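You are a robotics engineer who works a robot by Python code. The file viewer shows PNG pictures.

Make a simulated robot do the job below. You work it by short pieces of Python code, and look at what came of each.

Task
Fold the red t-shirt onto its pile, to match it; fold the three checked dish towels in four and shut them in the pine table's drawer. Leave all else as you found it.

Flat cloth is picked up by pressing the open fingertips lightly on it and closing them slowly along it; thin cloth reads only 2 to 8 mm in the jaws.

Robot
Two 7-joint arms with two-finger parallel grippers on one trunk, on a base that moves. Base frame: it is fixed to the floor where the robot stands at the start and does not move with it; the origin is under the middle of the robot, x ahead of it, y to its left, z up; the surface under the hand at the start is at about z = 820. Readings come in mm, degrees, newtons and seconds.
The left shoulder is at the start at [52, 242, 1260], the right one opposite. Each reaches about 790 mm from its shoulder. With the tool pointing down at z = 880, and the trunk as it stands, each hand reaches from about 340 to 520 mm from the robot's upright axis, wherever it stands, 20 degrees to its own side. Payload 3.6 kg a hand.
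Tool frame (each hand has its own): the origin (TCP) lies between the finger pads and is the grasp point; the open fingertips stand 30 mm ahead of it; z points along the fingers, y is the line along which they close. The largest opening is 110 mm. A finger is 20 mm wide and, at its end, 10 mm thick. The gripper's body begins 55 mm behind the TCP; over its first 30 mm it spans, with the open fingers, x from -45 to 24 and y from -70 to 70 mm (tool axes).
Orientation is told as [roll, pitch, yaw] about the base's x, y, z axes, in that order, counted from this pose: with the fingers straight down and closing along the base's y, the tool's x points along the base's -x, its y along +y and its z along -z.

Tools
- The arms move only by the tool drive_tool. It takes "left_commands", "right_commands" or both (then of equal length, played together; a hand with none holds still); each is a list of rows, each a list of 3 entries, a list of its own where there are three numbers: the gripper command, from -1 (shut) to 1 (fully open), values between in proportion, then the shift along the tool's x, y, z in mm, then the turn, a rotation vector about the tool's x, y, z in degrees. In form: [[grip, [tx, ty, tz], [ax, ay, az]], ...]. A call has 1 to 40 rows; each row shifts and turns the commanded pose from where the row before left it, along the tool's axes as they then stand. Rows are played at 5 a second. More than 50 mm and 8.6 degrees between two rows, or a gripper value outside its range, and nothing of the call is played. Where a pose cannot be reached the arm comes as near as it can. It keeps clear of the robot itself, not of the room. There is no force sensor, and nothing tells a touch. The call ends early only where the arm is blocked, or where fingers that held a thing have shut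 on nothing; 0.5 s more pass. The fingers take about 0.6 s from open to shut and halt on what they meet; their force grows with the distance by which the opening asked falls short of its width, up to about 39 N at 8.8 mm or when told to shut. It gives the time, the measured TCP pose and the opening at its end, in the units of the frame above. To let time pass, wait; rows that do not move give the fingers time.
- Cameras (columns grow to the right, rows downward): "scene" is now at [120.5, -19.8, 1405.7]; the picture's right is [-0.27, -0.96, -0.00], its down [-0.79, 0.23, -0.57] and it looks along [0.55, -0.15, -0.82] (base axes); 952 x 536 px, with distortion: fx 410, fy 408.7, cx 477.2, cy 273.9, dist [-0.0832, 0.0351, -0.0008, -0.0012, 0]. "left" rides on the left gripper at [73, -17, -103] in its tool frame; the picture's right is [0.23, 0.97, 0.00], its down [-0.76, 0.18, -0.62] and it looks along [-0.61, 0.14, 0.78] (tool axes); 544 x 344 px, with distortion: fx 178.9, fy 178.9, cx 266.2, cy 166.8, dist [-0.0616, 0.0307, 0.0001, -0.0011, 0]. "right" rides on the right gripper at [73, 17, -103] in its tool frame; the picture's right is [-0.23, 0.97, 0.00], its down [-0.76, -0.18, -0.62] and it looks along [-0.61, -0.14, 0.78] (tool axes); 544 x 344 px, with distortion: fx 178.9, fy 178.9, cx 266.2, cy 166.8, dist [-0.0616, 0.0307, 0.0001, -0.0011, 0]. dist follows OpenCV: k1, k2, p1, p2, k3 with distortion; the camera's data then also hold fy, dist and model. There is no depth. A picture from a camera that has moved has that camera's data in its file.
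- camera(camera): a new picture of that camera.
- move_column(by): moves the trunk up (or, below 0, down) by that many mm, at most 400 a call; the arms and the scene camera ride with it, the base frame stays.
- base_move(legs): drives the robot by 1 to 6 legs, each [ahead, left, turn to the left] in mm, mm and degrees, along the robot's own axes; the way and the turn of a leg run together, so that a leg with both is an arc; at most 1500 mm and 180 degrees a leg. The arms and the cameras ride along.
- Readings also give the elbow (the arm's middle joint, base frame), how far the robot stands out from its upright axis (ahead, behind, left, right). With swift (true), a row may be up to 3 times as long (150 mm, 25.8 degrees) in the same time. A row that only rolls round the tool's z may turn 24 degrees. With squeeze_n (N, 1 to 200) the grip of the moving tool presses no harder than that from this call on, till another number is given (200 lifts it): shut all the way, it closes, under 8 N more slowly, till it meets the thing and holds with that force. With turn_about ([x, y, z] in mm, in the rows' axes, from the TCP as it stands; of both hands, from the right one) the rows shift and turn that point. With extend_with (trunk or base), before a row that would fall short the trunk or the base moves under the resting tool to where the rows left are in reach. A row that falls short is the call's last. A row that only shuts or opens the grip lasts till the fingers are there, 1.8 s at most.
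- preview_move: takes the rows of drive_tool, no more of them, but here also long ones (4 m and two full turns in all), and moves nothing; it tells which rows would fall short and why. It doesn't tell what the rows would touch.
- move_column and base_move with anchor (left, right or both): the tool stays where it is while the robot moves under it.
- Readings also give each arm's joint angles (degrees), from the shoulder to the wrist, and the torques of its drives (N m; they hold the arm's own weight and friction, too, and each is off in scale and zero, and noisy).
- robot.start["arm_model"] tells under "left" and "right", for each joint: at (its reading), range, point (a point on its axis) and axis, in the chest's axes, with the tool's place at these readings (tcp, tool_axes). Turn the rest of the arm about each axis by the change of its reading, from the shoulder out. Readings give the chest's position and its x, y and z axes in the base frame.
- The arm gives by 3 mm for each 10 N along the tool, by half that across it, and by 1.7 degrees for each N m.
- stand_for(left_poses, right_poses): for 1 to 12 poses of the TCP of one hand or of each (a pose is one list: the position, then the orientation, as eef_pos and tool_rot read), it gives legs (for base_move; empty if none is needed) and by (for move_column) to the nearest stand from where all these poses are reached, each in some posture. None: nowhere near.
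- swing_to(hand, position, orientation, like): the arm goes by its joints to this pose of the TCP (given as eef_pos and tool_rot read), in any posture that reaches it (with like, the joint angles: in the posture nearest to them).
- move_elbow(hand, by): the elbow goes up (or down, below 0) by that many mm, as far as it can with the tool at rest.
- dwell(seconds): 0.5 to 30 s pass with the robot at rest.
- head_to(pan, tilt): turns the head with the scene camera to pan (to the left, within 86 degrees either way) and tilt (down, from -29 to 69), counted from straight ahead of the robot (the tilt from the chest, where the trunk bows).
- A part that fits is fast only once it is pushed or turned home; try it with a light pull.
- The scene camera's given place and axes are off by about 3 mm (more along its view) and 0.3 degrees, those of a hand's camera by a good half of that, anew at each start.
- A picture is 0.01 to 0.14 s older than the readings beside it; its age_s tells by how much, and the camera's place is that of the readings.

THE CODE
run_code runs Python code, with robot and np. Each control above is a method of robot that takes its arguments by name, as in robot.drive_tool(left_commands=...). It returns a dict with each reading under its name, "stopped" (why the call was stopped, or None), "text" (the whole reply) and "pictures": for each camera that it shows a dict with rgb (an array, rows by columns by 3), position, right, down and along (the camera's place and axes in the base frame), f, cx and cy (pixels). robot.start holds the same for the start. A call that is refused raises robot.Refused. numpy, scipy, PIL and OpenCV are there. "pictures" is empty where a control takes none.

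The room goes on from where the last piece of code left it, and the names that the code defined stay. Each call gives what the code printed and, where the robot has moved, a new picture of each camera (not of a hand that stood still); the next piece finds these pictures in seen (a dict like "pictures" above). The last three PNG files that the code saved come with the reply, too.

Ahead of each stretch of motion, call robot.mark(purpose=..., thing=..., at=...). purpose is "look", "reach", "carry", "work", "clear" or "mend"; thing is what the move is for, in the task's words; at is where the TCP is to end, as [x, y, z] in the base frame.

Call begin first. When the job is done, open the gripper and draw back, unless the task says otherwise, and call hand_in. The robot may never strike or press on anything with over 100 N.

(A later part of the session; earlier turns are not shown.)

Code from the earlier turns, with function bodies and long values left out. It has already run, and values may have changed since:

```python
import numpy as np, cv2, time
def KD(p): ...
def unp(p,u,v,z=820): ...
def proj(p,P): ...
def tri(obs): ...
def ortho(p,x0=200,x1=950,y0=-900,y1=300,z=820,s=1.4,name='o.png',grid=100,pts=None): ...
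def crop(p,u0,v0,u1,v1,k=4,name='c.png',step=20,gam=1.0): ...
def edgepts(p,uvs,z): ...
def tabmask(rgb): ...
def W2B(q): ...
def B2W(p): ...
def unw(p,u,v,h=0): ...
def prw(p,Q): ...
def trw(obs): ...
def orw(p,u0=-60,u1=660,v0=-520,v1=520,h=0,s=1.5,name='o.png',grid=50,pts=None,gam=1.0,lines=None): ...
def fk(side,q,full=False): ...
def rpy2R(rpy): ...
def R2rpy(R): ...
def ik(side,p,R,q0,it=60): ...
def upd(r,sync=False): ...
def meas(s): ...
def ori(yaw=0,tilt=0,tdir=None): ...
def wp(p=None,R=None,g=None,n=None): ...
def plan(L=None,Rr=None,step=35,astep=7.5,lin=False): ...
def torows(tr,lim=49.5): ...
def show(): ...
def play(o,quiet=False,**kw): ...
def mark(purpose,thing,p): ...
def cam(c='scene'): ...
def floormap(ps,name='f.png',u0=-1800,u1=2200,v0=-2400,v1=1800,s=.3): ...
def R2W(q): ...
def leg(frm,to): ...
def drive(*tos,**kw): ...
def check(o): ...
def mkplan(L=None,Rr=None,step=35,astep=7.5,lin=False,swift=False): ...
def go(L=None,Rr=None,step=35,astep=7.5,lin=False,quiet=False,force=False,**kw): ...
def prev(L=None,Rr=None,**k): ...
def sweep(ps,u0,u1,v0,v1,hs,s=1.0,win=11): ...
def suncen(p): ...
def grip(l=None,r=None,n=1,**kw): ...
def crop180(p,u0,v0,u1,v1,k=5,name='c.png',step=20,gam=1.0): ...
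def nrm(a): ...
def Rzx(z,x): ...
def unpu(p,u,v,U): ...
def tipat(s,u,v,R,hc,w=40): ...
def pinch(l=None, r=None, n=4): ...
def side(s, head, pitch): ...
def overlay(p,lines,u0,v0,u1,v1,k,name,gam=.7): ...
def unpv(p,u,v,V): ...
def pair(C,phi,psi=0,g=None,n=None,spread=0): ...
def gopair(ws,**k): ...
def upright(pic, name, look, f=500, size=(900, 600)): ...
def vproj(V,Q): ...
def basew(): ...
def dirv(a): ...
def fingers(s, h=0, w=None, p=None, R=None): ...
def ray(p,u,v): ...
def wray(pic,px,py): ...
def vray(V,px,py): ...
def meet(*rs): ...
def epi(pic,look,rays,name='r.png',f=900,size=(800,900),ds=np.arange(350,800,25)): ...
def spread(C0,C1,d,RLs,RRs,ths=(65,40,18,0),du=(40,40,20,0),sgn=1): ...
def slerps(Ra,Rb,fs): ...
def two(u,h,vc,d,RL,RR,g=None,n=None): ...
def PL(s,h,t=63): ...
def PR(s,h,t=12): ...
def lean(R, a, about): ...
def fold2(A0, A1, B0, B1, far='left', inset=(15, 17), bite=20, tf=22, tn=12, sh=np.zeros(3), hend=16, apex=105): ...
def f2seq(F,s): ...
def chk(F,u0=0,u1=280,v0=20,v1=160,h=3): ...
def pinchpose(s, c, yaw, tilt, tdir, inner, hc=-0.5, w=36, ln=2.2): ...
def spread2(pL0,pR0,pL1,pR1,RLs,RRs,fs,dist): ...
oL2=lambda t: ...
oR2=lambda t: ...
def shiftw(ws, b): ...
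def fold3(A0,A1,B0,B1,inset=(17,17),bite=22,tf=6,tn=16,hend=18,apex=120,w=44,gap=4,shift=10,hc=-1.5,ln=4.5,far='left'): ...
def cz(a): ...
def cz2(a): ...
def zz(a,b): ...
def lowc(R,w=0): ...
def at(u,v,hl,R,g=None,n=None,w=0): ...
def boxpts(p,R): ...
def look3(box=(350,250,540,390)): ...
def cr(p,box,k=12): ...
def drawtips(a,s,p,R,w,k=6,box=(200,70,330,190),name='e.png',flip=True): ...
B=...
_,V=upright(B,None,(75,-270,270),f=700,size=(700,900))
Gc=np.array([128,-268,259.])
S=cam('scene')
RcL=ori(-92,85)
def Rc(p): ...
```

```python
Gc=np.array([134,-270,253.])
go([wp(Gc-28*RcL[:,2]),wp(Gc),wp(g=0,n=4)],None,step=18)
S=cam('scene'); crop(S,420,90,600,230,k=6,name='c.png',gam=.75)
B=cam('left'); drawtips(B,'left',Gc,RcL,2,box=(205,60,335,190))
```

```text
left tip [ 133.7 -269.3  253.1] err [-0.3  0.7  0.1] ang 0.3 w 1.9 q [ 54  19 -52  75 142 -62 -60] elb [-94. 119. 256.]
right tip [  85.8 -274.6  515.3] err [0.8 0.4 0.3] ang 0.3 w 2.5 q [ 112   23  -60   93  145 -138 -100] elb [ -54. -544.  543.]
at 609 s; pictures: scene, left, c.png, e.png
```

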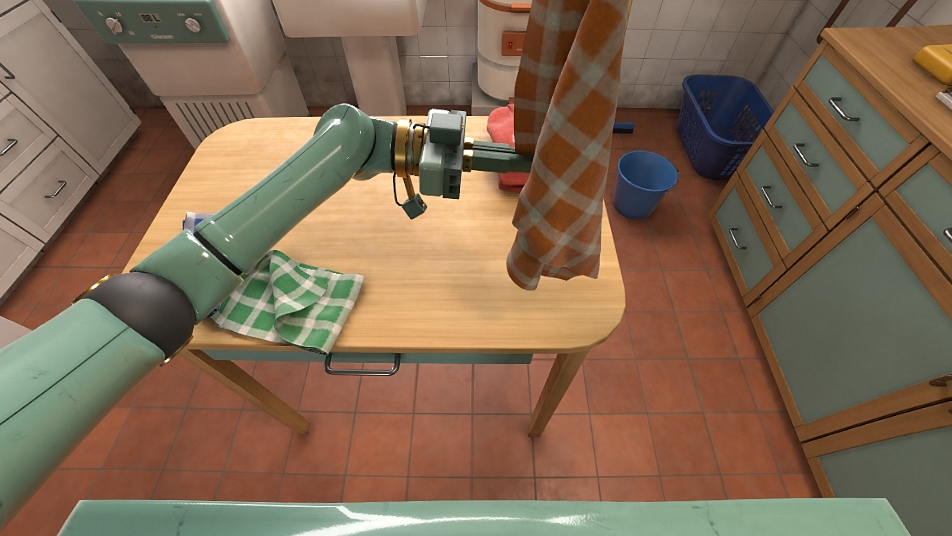

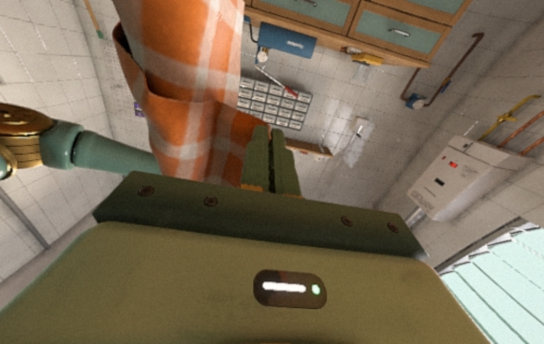

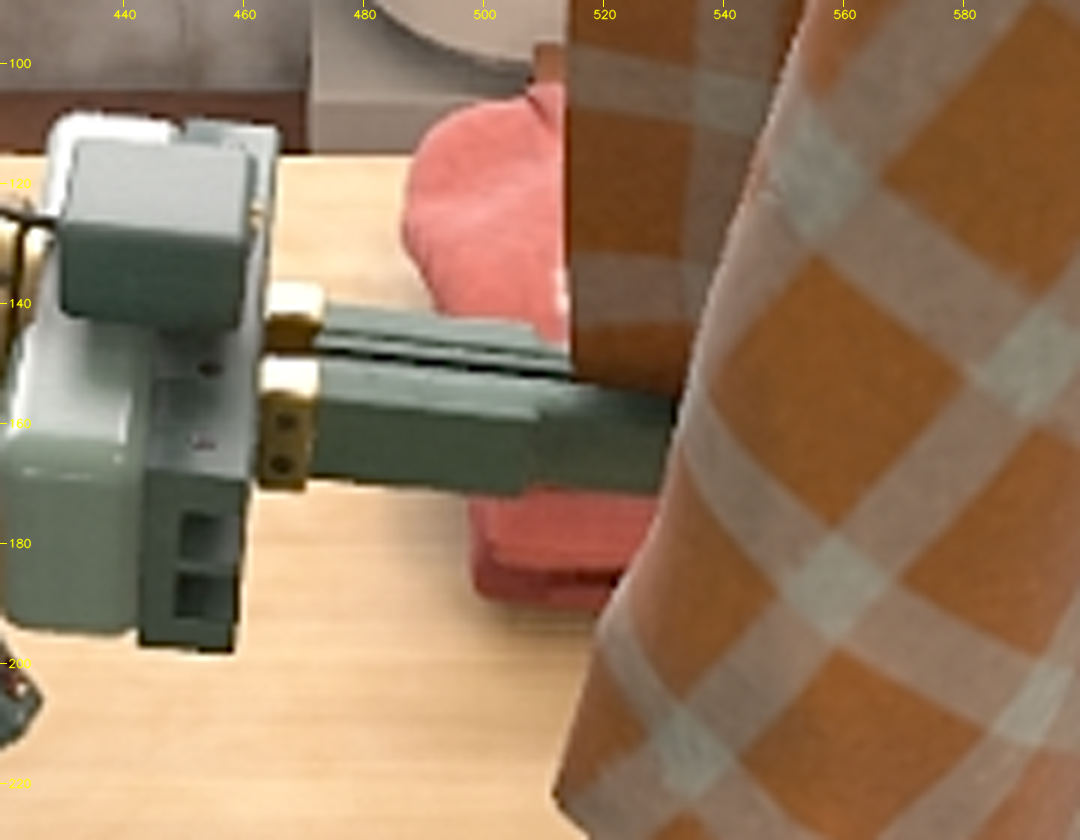

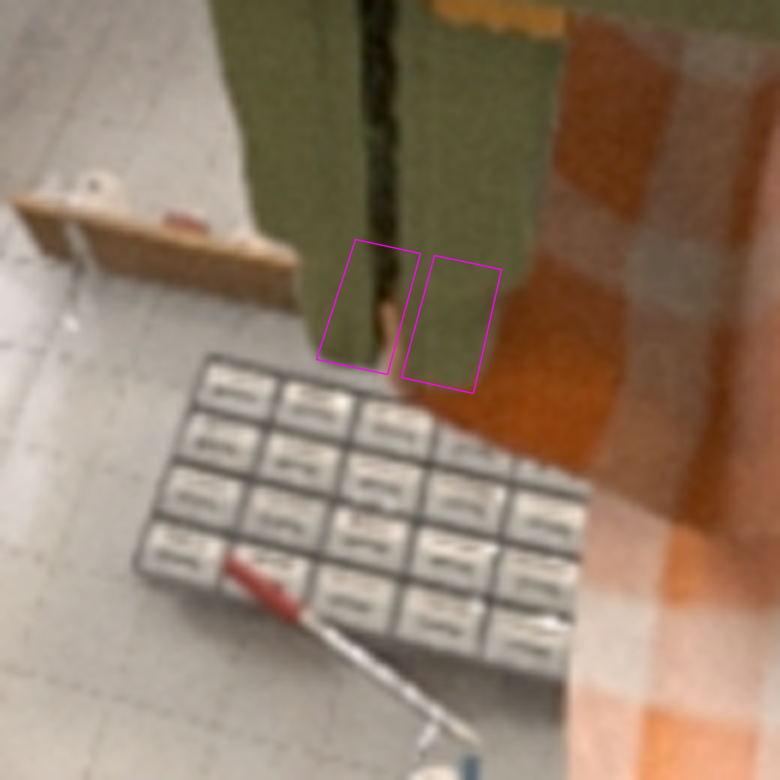

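```python
mark('work','orange checked dish towel',(85,-190,560))
Lw=[wp((125,-215,340),ori(-90,66,-85)),wp((105,-185,460),ori(-90,44,-65)),wp((88,-190,555),ori(-90,32,-40))]
Rw=[wp((88,-320,515)),wp((88,-370,495)),wp((88,-385,440))]
Rw2=[wp(g=34,n=2),wp((70,-450,430),ori(190,26,45)),wp((60,-470,350),ori(130,45,75)),wp((70,-420,275),ori(90,80,90))]
if prev(Lw,Rw,step=35) and prev(None,Rw+Rw2,step=40):
    go(Lw,Rw,step=35,quiet=True)
    mark('reach','orange checked dish towel',(70,-420,275))
    go(None,Rw2,step=40); upd(robot.dwell(seconds=2))
    S=cam('scene'); crop(S,340,0,680,300,k=3,name='c.png',gam=.75)
    A=cam('right'); _,V=upright(A,'e.png',(88,-220,300),f=700,size=(700,900))
```

```text
11 rows: every row is in reach
31 rows: every row is in reach
left tip [  88.4 -189.2  554.9] err [ 0.4  0.8 -0.1] ang 0.2 w 1.9 q [ 129   22  -78   87  138 -105   15] elb [-89. 129. 614.]
right tip [  69.9 -419.6  274.8] err [-0.1  0.4 -0.2] ang 0.2 w 34.5 q [ 35  54 -26  91 164 -91 -52] elb [-214. -690.  286.]
at 621 s; pictures: scene, right, left, c.png, e.png
```

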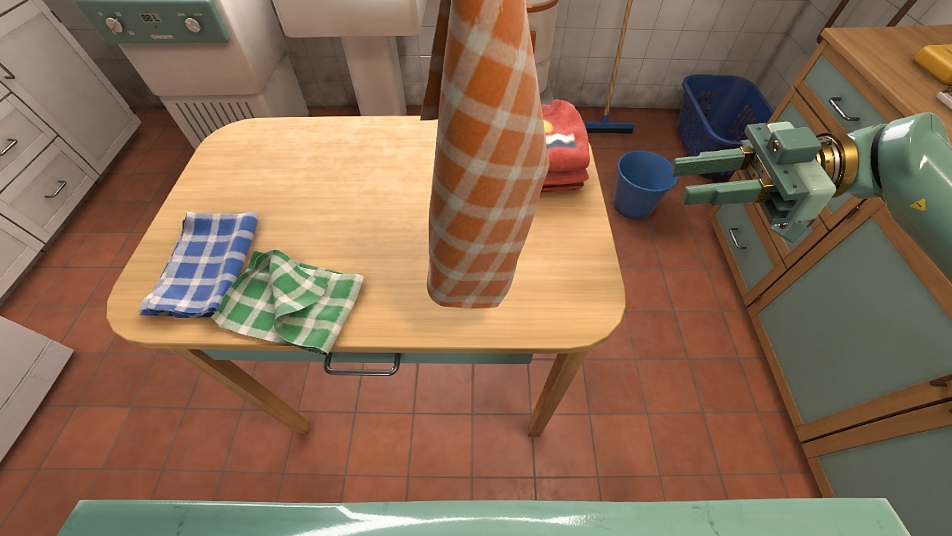

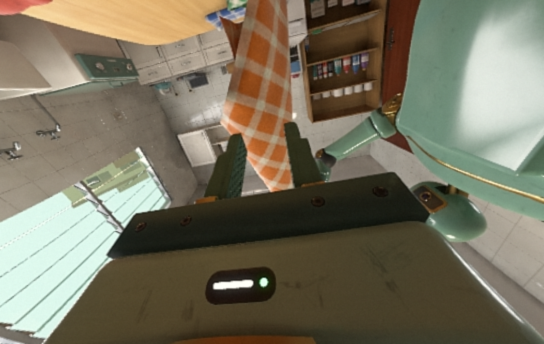

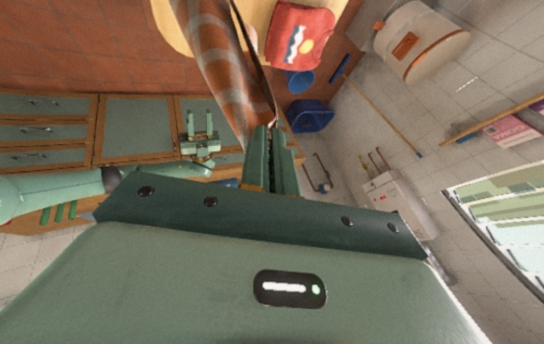

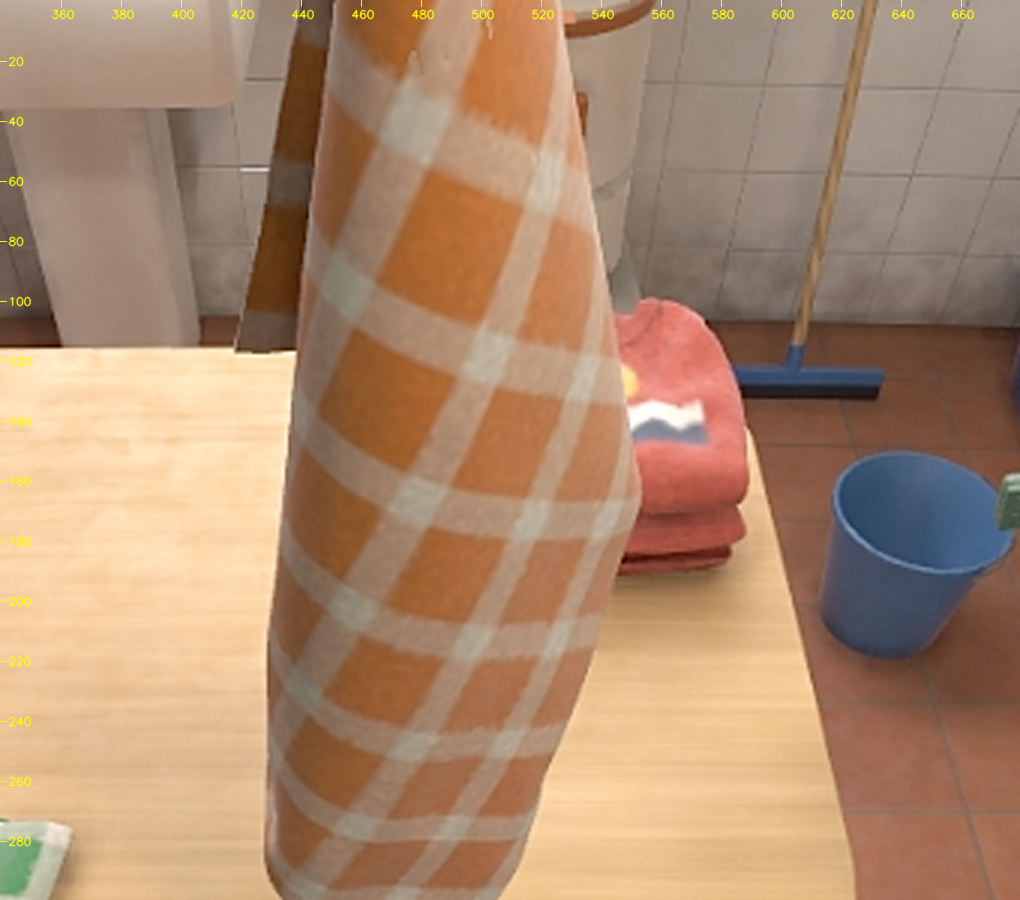

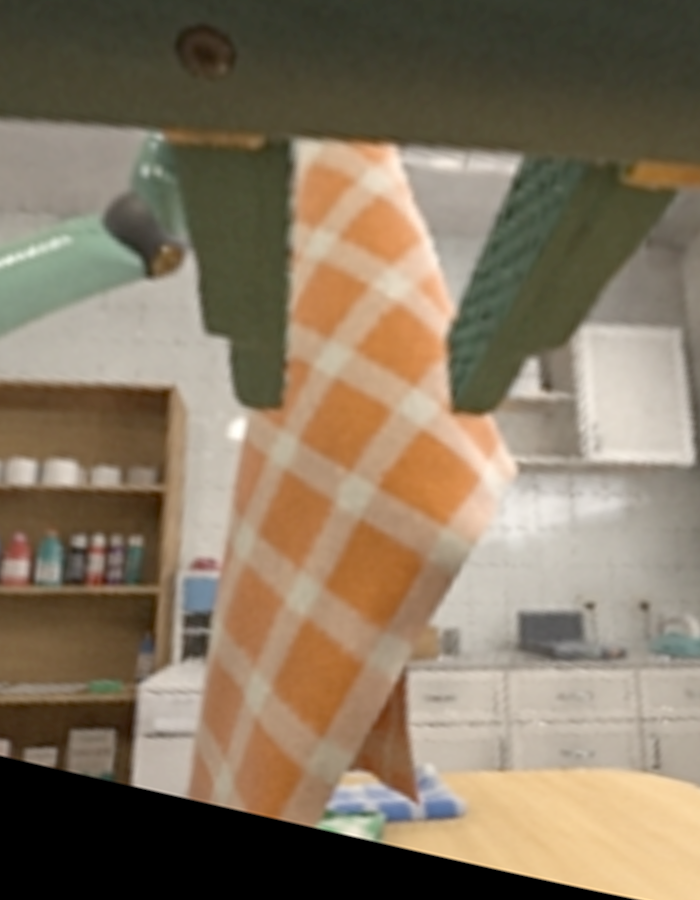

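```python
c_,d_=wray(S,418,116)
for d in(450,475,500,525): q=c_+d*d_; print(d,q,np.linalg.norm(q-meas('left')[0]))
mark('work','orange checked dish towel',(95,-195,555))
Lw=[wp((92,-192,555),ori(-25,32,-30)),wp((95,-195,555),ori(40,32,-25))]
Rw=[wp((35,-400,280),ori(75,80)),wp((0,-370,285),ori(60,80))]
if prev(Lw,Rw,astep=7):
    go(Lw,Rw,astep=7); upd(robot.dwell(seconds=2.5))
    S=cam('scene'); crop(S,340,0,680,300,k=3,name='c.png',gam=.75)
    A=cam('right'); _,V=upright(A,'e.png',(88,-220,300),f=700,size=(700,900))
```

```text
450 [ 104.1 -141.4  331.4] 229.10979957374937
475 [ 124.4 -137.9  317.3] 245.7187966886454
500 [ 144.8 -134.5  303.2] 263.6553694342449
525 [ 165.2 -131.1  289.1] 282.66690753765363
20 rows: every row is in reach
left tip [  94.7 -193.5  555.2] err [-0.3  1.5  0.2] ang 0.2 w 1.9 q [ 149   17 -105   86  145  -87  132] elb [-148.  104.  684.]
right tip [   0.2 -369.4  285.4] err [0.2 0.6 0.4] ang 0.2 w 34.5 q [-11  59   3 136 114 -36 -37] elb [-347. -714.  280.]
at 629 s; pictures: scene, right, left, c.png, e.png
```

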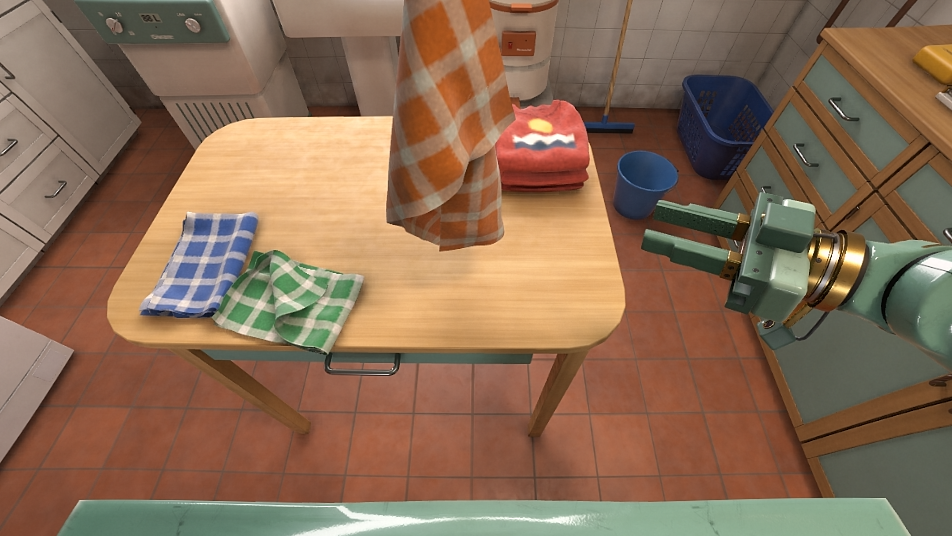

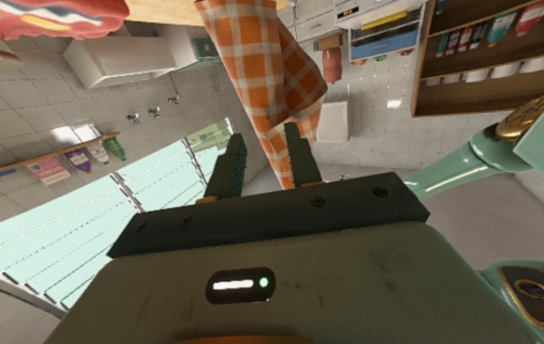

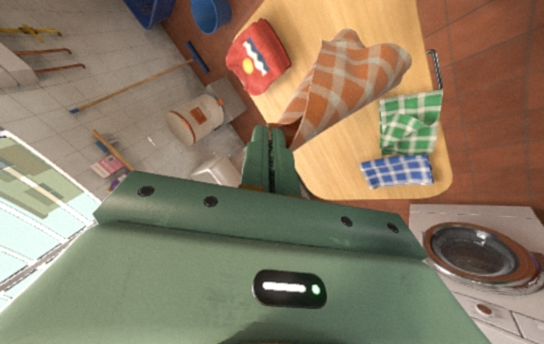

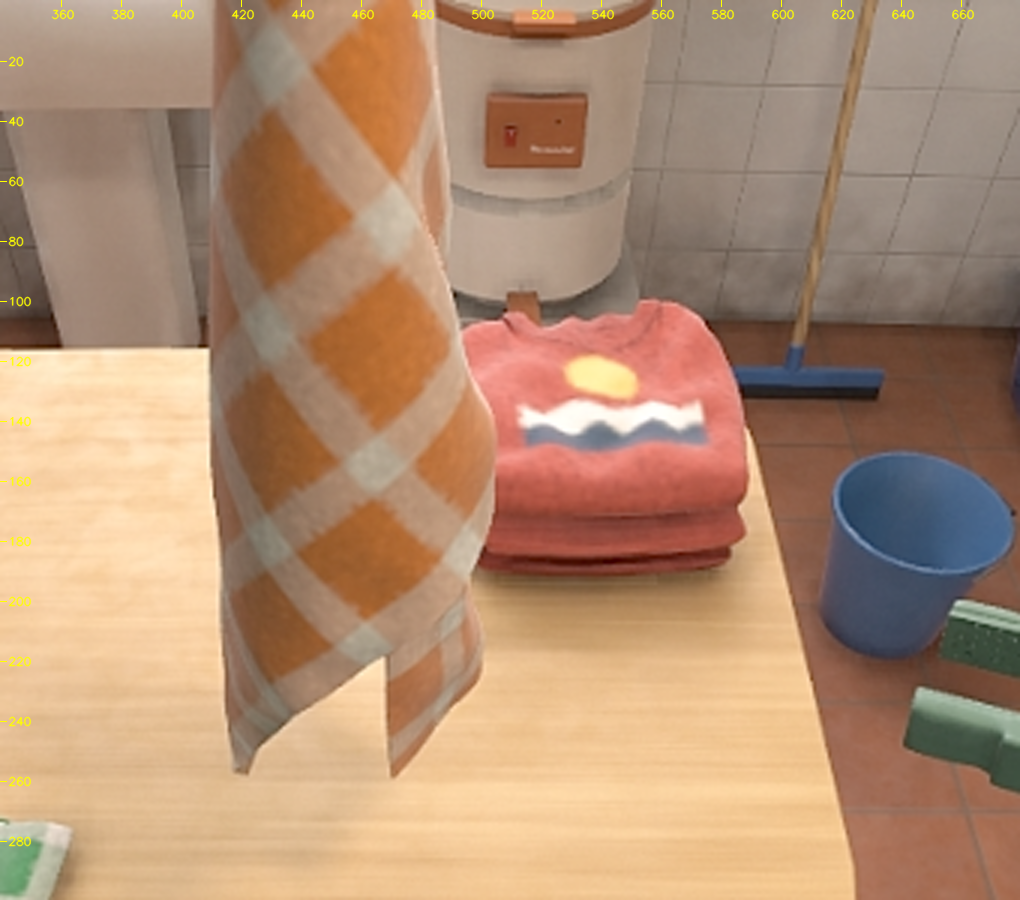

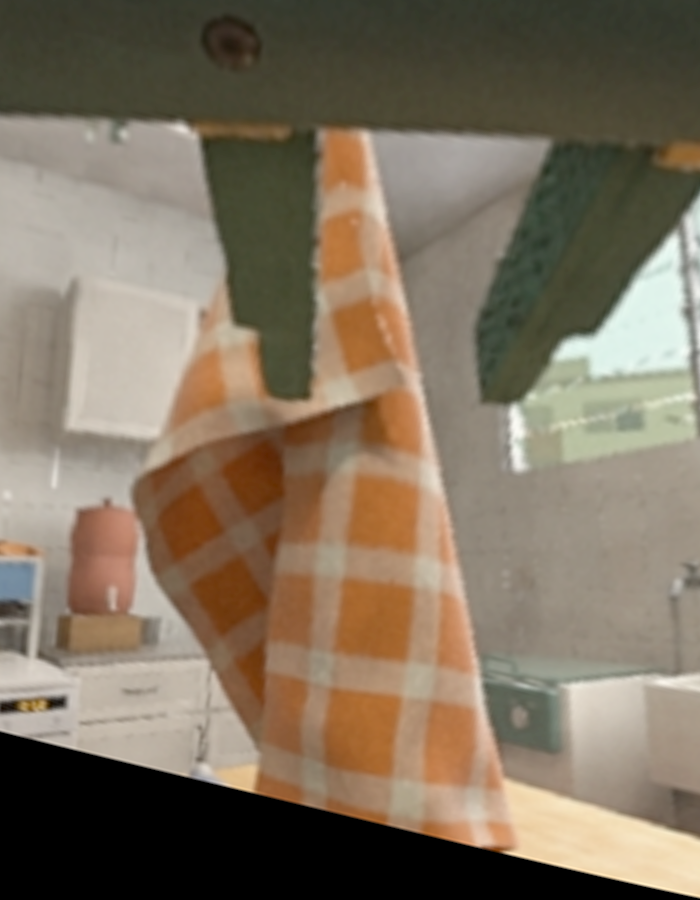

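```python
upd(robot.dwell(seconds=6))
S=cam('scene'); crop(S,340,0,680,300,k=3,name='c.png',gam=.75)
A=cam('right'); _,V=upright(A,'e.png',(88,-220,300),f=700,size=(700,900))
B=cam('left'); crop(B,240,0,440,170,k=5,name='d.png')
```

```text
at 638 s; pictures: scene, c.png, e.png, d.png
```

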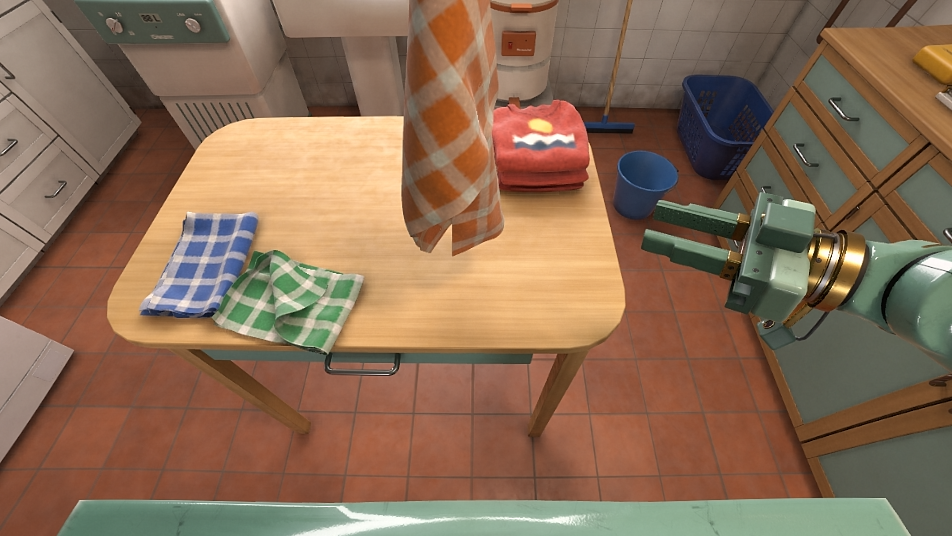

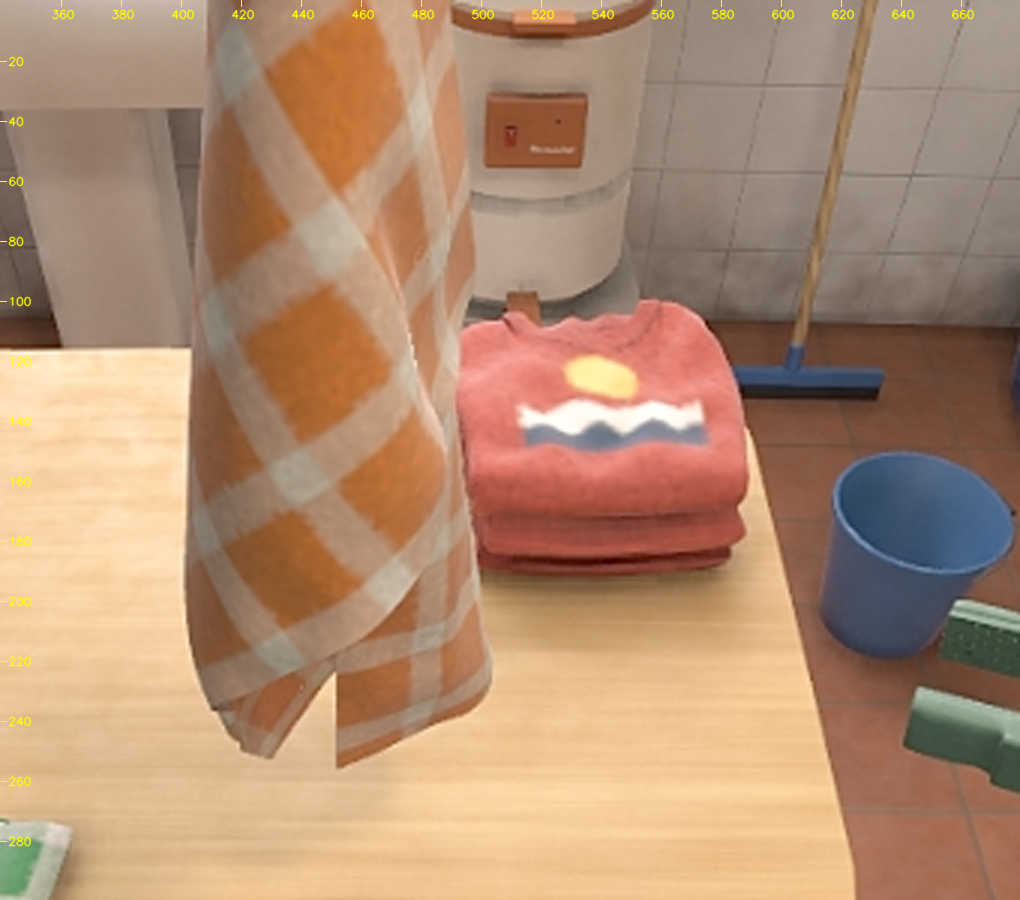

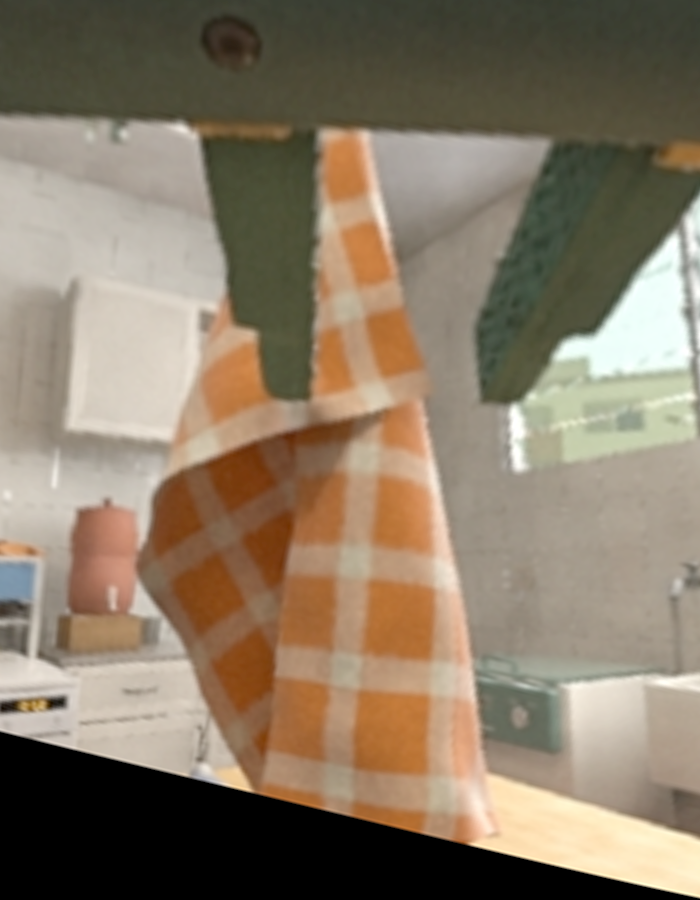

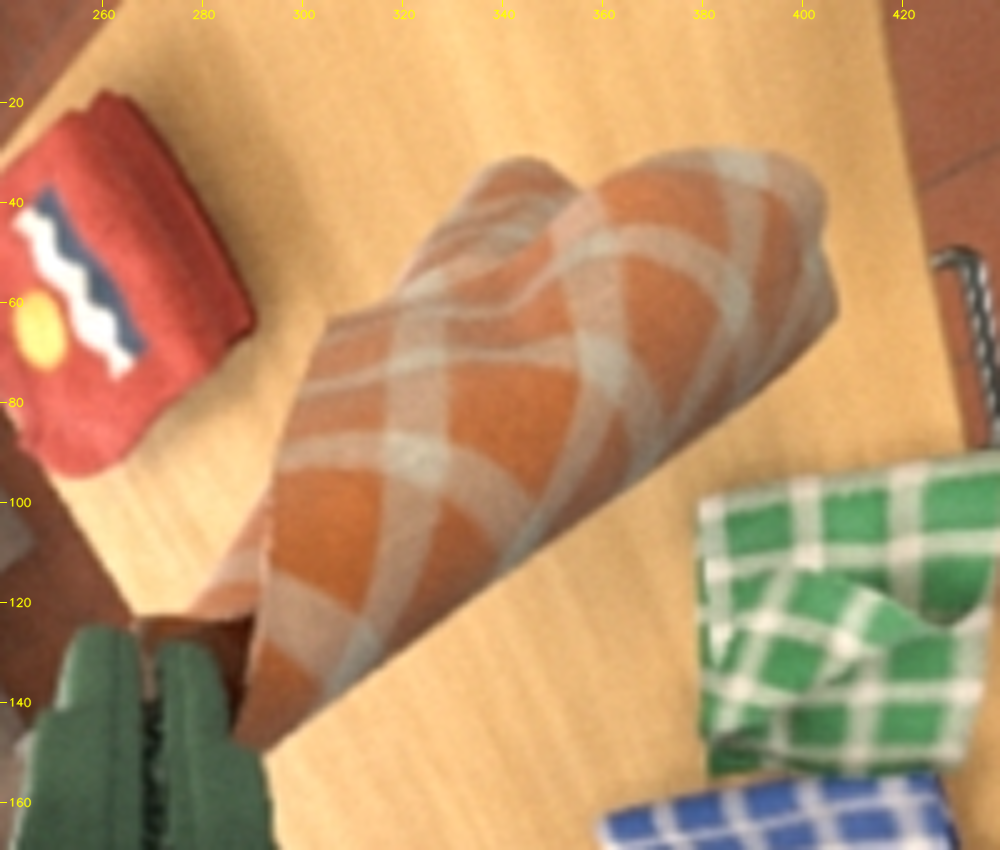

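```python
mark('work','orange checked dish towel',(115,-195,560))
Lw=[wp((100,-195,555),ori(-35,32,-20)),wp((108,-195,558),ori(-110,36,-10)),wp((115,-195,560),ori(-180,45,0))]
if prev(Lw,None,astep=7):
    go(Lw,None,astep=7); upd(robot.dwell(seconds=6))
    S=cam('scene'); crop(S,340,0,680,300,k=3,name='c.png',gam=.75)
    A=cam('right'); _,V=upright(A,'e.png',(88,-220,300),f=700,size=(700,900))
```

```text
33 rows: every row is in reach
left tip [ 114.6 -193.2  561. ] err [-0.4  1.8  1. ] ang 0.2 w 1.8 q [ 119    9  -66   91  123 -142  -52] elb [-55.  62. 580.]
right tip [   0.2 -369.4  285.4] err [0.2 0.6 0.4] ang 0.3 w 34.5 q [-11  59   3 136 114 -36 -37] elb [-347. -714.  280.]
at 652 s; pictures: scene, left, c.png, e.png
```

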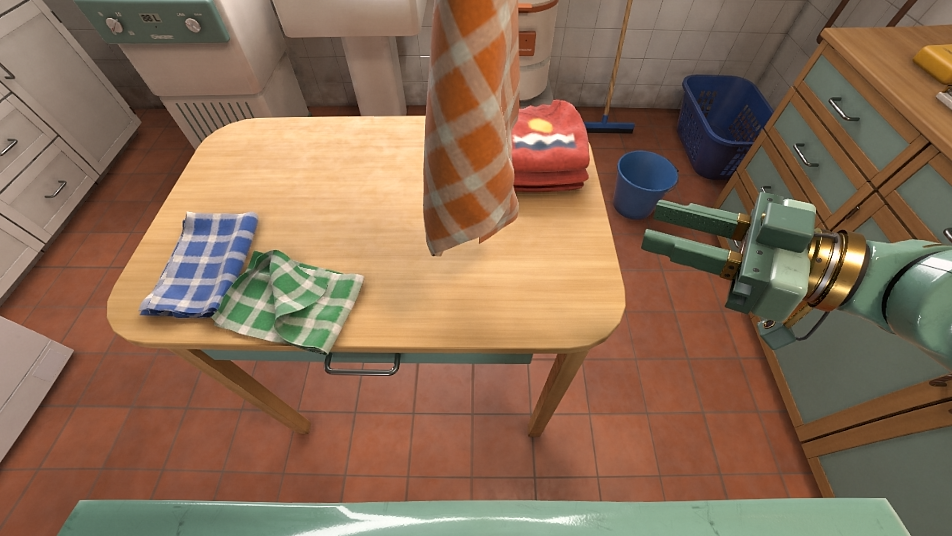

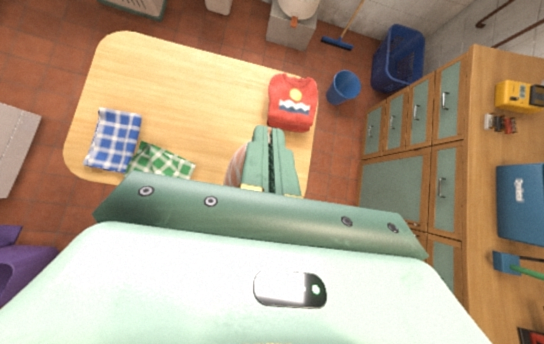

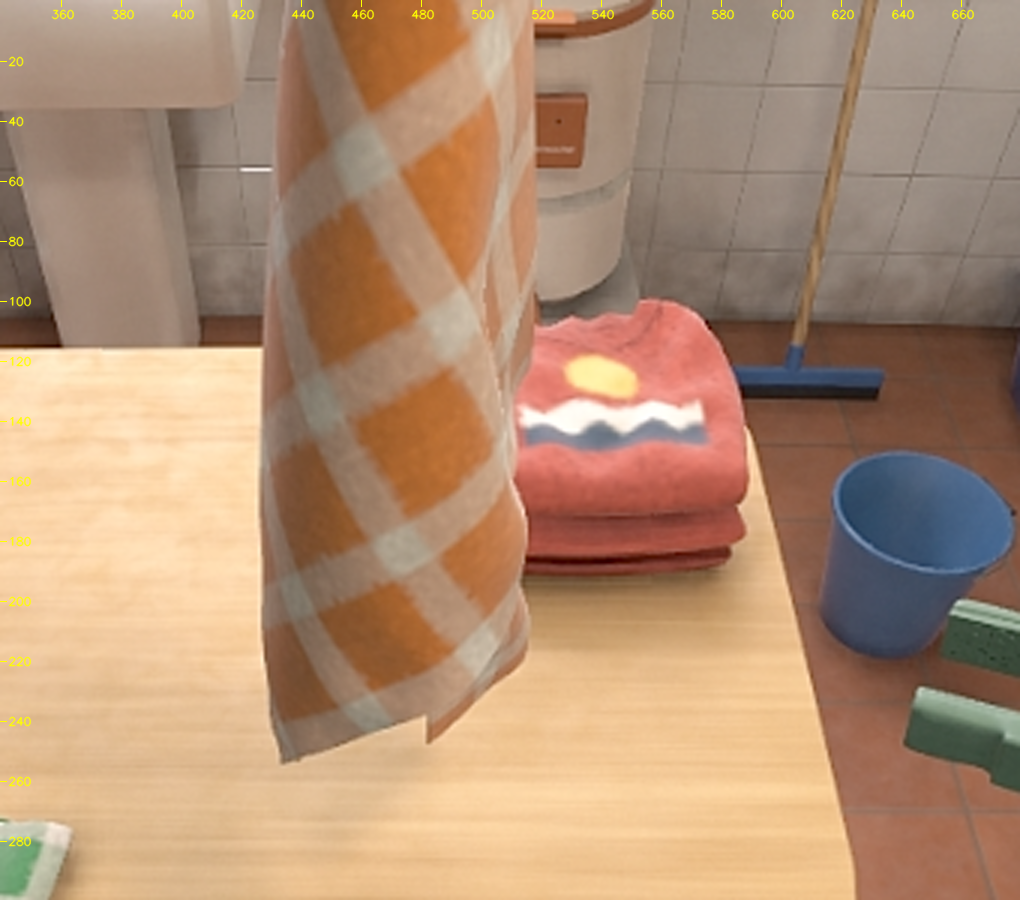

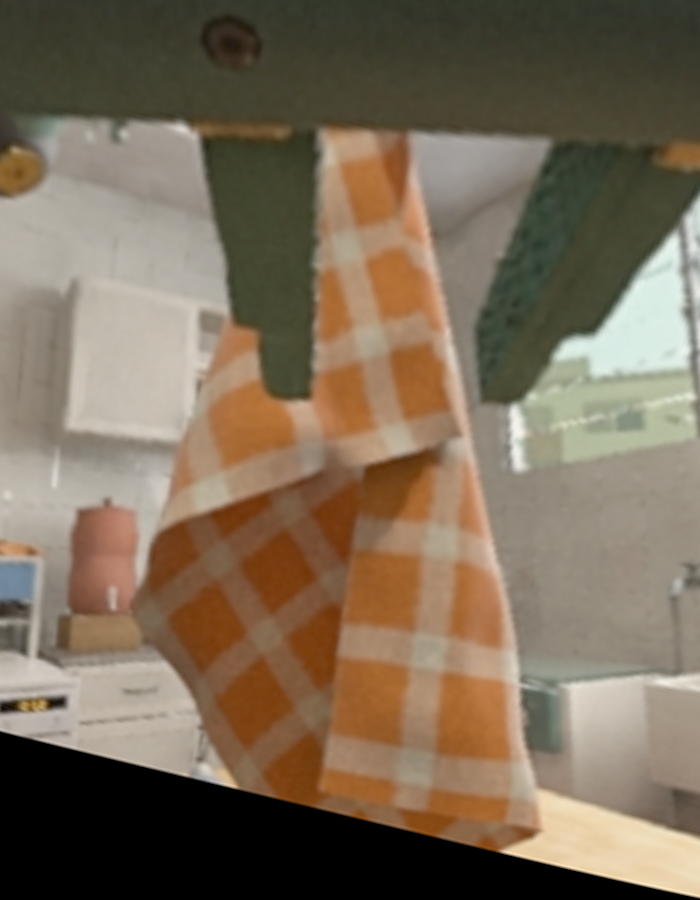

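```python
Lw=[wp((108,-200,560),ori(-230,45,-50)),wp((100,-205,560),ori(-280,45,-100))]
Rw=[wp((20,-385,295),ori(70,80)),wp((40,-390,305),ori(78,80))]
if prev(Lw,Rw,astep=6):
    go(Lw,Rw,astep=6); upd(robot.dwell(seconds=6))
    S=cam('scene'); crop(S,340,0,680,300,k=3,name='c.png',gam=.75)
    A=cam('right'); _,V=upright(A,'e.png',(88,-220,300),f=700,size=(700,900))
```

```text
18 rows: every row is in reach
left tip [  99.3 -203.3  561.1] err [-0.7  1.7  1.1] ang 0.4 w 1.8 q [  99    3  -26   62  154 -149 -151] elb [-26.  45. 490.]
right tip [  39.8 -389.6  305.3] err [-0.2  0.4  0.3] ang 0.2 w 34.5 q [ 17  56  -9 114 146 -68 -44] elb [-268. -702.  274.]
at 666 s; pictures: scene, right, left, c.png, e.png
```

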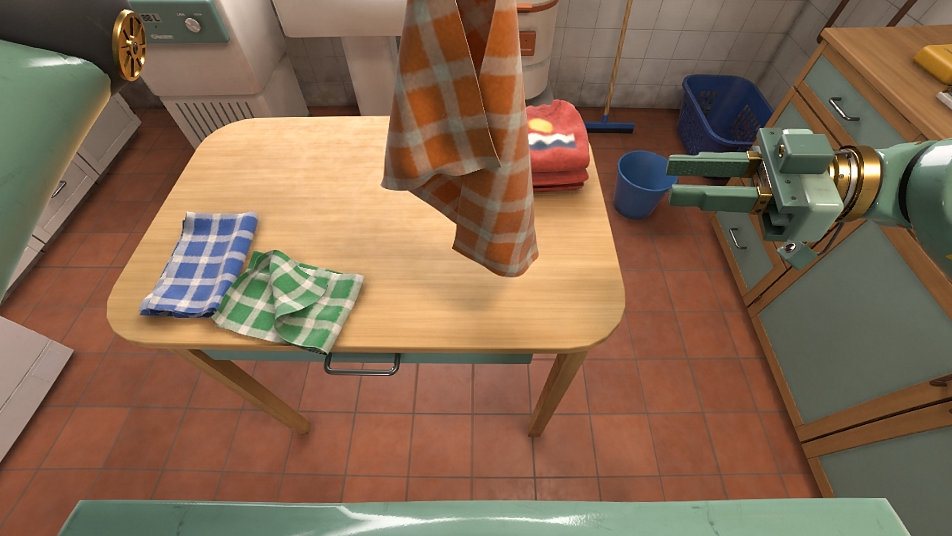

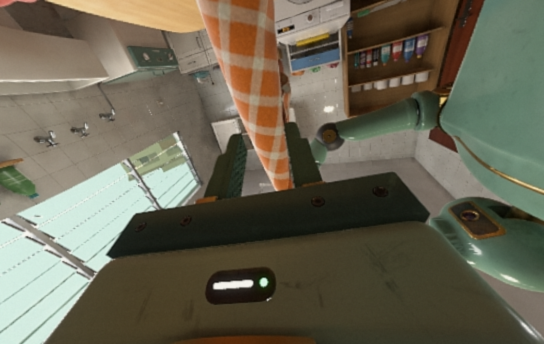

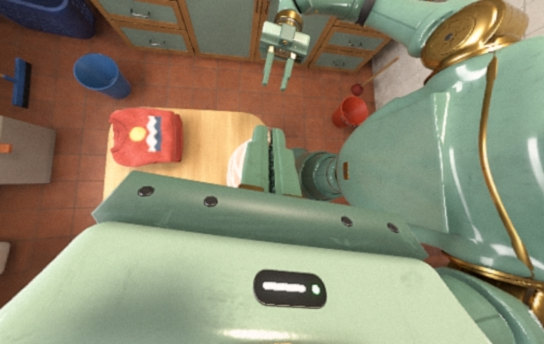

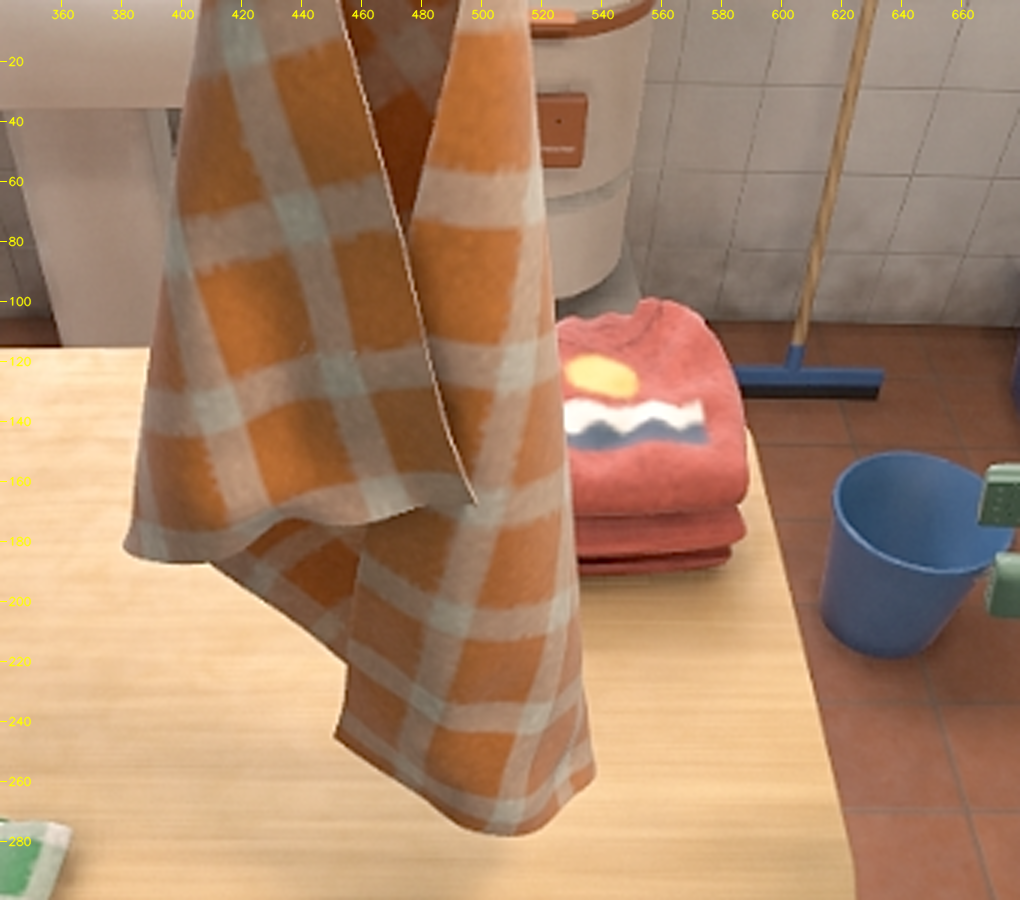

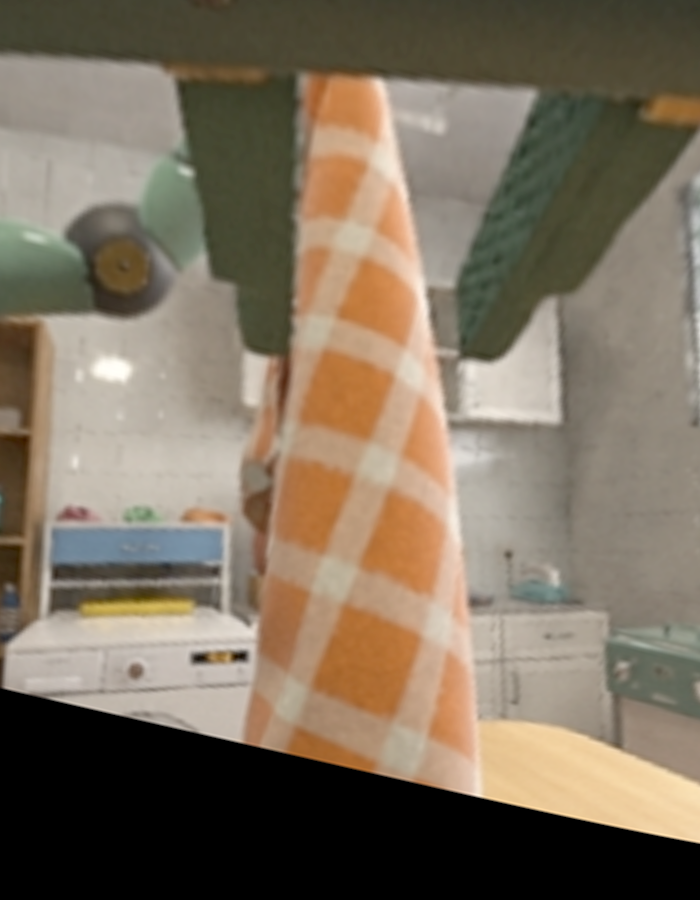

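```python
Bc=meet(wray(S,499,168),vray(V,271,462)); print(Bc)
print(meet(wray(S,467,170),vray(V,246,490)))
Rb=ori(80,80)
go(None,[wp(Bc[0]+[-10,-60,35],Rb,g=30)],step=30)
S=cam('scene'); crop(S,380,0,680,240,k=4,name='c.png',gam=.75)
A=cam('right'); _,V=upright(A,'e.png',Bc[0]+[0,0,40],f=700,size=(700,900))
```

```text
(array([  54.5, -223. ,  297.4]), array([6.1, 6.1]))
(array([  52. , -190. ,  290.6]), array([10.7, 10.7]))
left tip [  99.6 -203.5  561. ] err [-0.4  1.5  1. ] ang 0.2 w 1.8 q [  99    3  -26   62  153 -149 -151] elb [-26.  45. 490.]
right tip [  44.9 -281.9  332.9] err [0.4 1.1 0.5] ang 0.2 w 31.5 q [ 34  47 -26 120 125 -58 -28] elb [-200. -664.  259.]
at 668 s; pictures: scene, right, c.png, e.png
```

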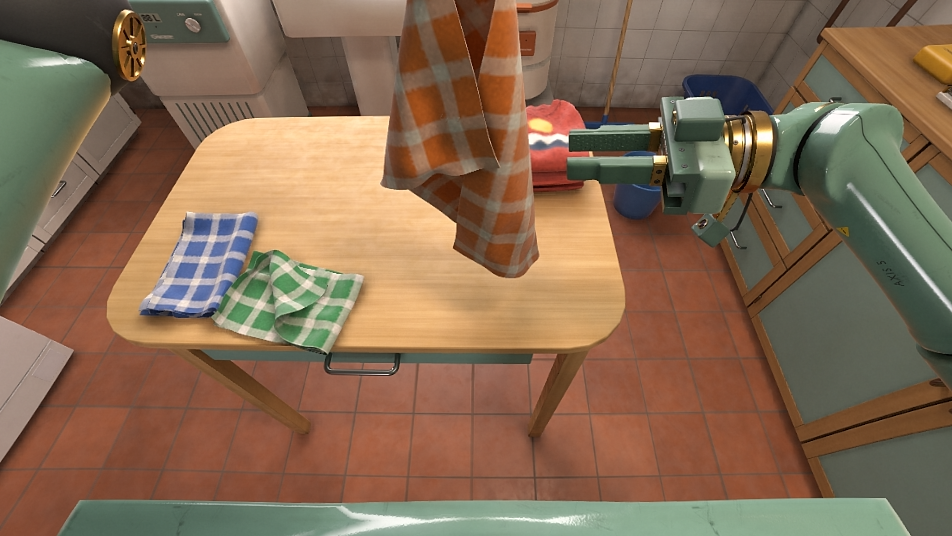

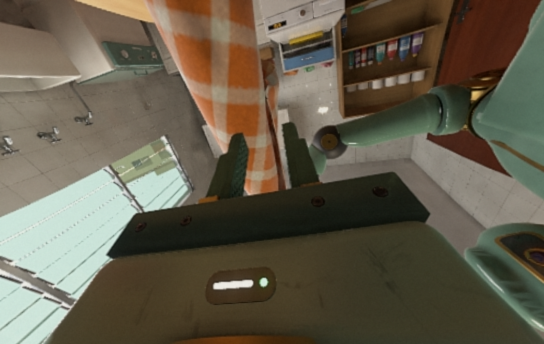

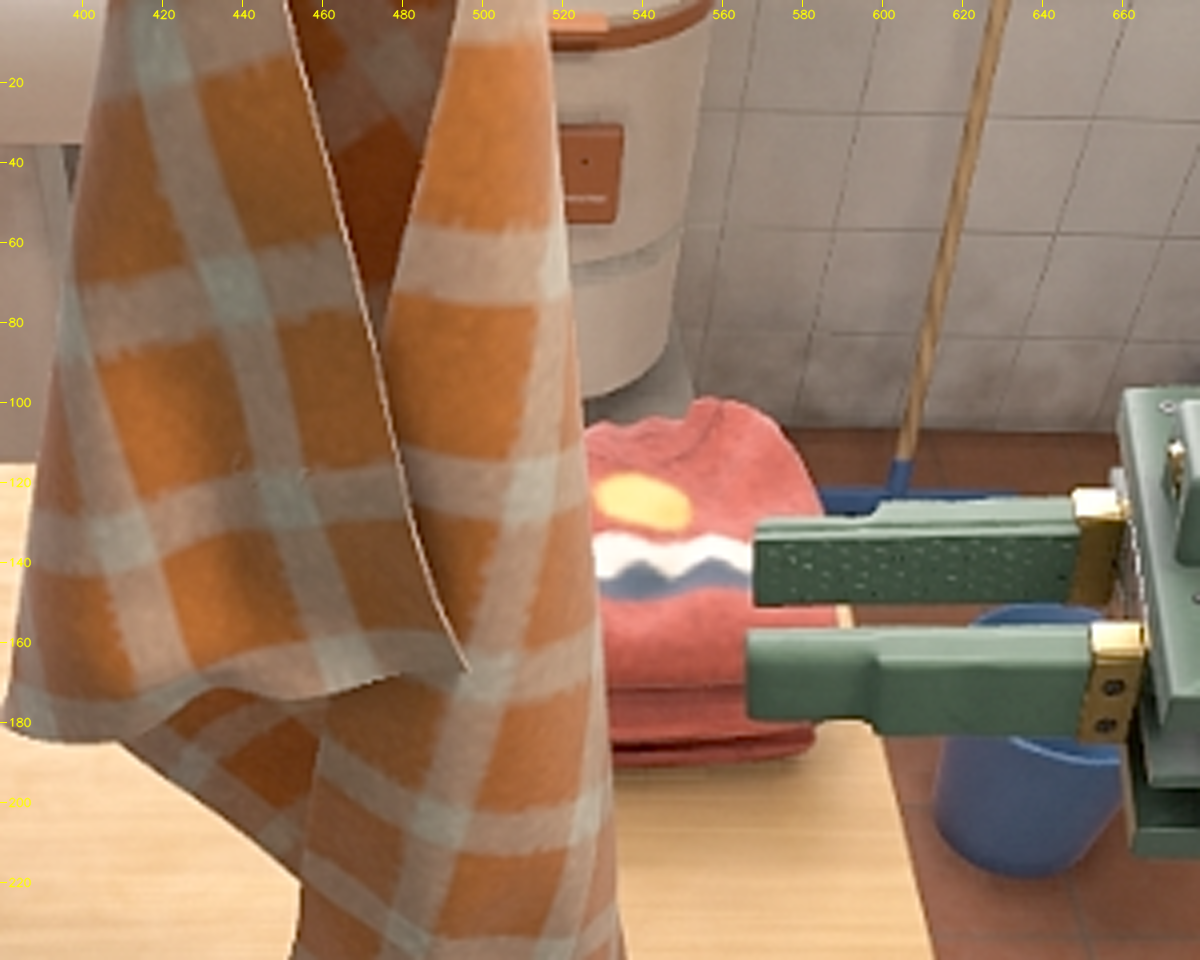

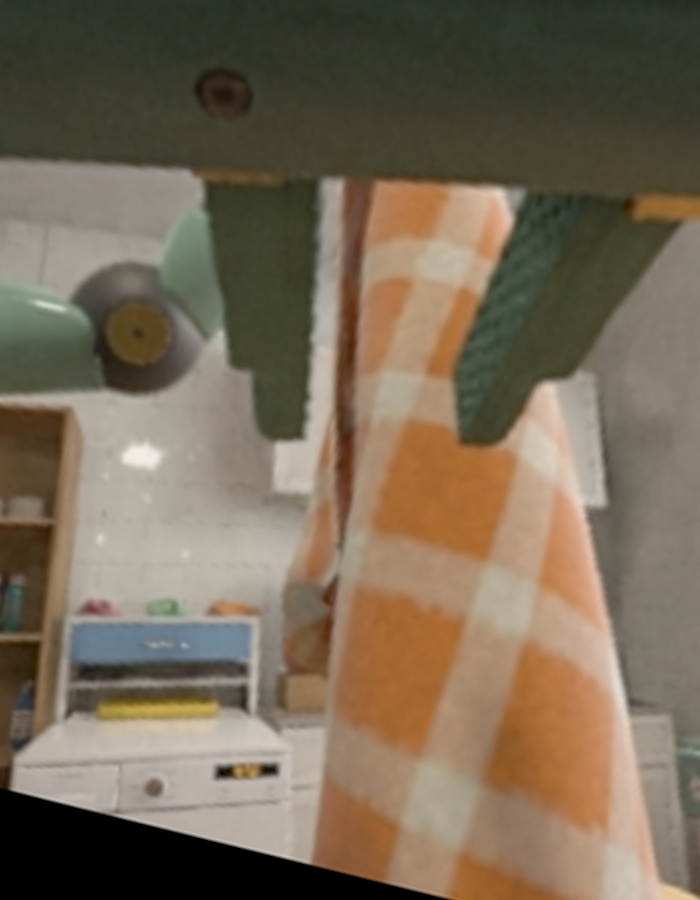

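```python
def onplane(rayS,V,a,b):
    c1,d1=vray(V,*a); _,d2=vray(V,*b); n=np.cross(d1,d2); c,d=rayS; t=np.dot(c1-c,n)/np.dot(d,n); return c+t*d
print(meet(wray(S,497,167.5),vray(V,341,572)))
for q in((452,0),(459,32),(466,65),(474,95),(481,122)):
    P=onplane(wray(S,*q),V,(345,190),(333,430)); print('B edge',q,P.round(1),vproj(V,P[None]).round())
for q in((494,0),(487,32),(479,65),(505,65),(510,122),(500,167)):
    P=onplane(wray(S,*q),V,(373,190),(343,570)); print('D edge',q,P.round(1),vproj(V,P[None]).round())
```

```text
(array([  54. , -221.8,  302.9]), array([2.7, 2.7]))
B edge (452, 0) [  62.8 -184.4  457.6] [[345. 185.]]
B edge (459, 32) [  60.9 -188.7  435.6] [[343. 227.]]
B edge (466, 65) [  58.7 -193.5  410.4] [[341. 280.]]
B edge (474, 95) [  56.2 -199.8  385.1] [[338. 335.]]
B edge (481, 122) [  53.7 -205.9  359.8] [[335. 397.]]
D edge (494, 0) [  66.7 -214.9  456.1] [[377. 140.]]
D edge (487, 32) [  66.1 -210.2  433.3] [[372. 203.]]
D edge (479, 65) [  65.5 -204.   406.8] [[366. 277.]]
D edge (505, 65) [  60.5 -225.1  409.6] [[369. 237.]]
D edge (510, 122) [  54.8 -232.   359.2] [[359. 372.]]
D edge (500, 167) [  52.4 -225.1  308.4] [[345. 545.]]
at 668 s; pictures: none, as the robot has not moved
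```

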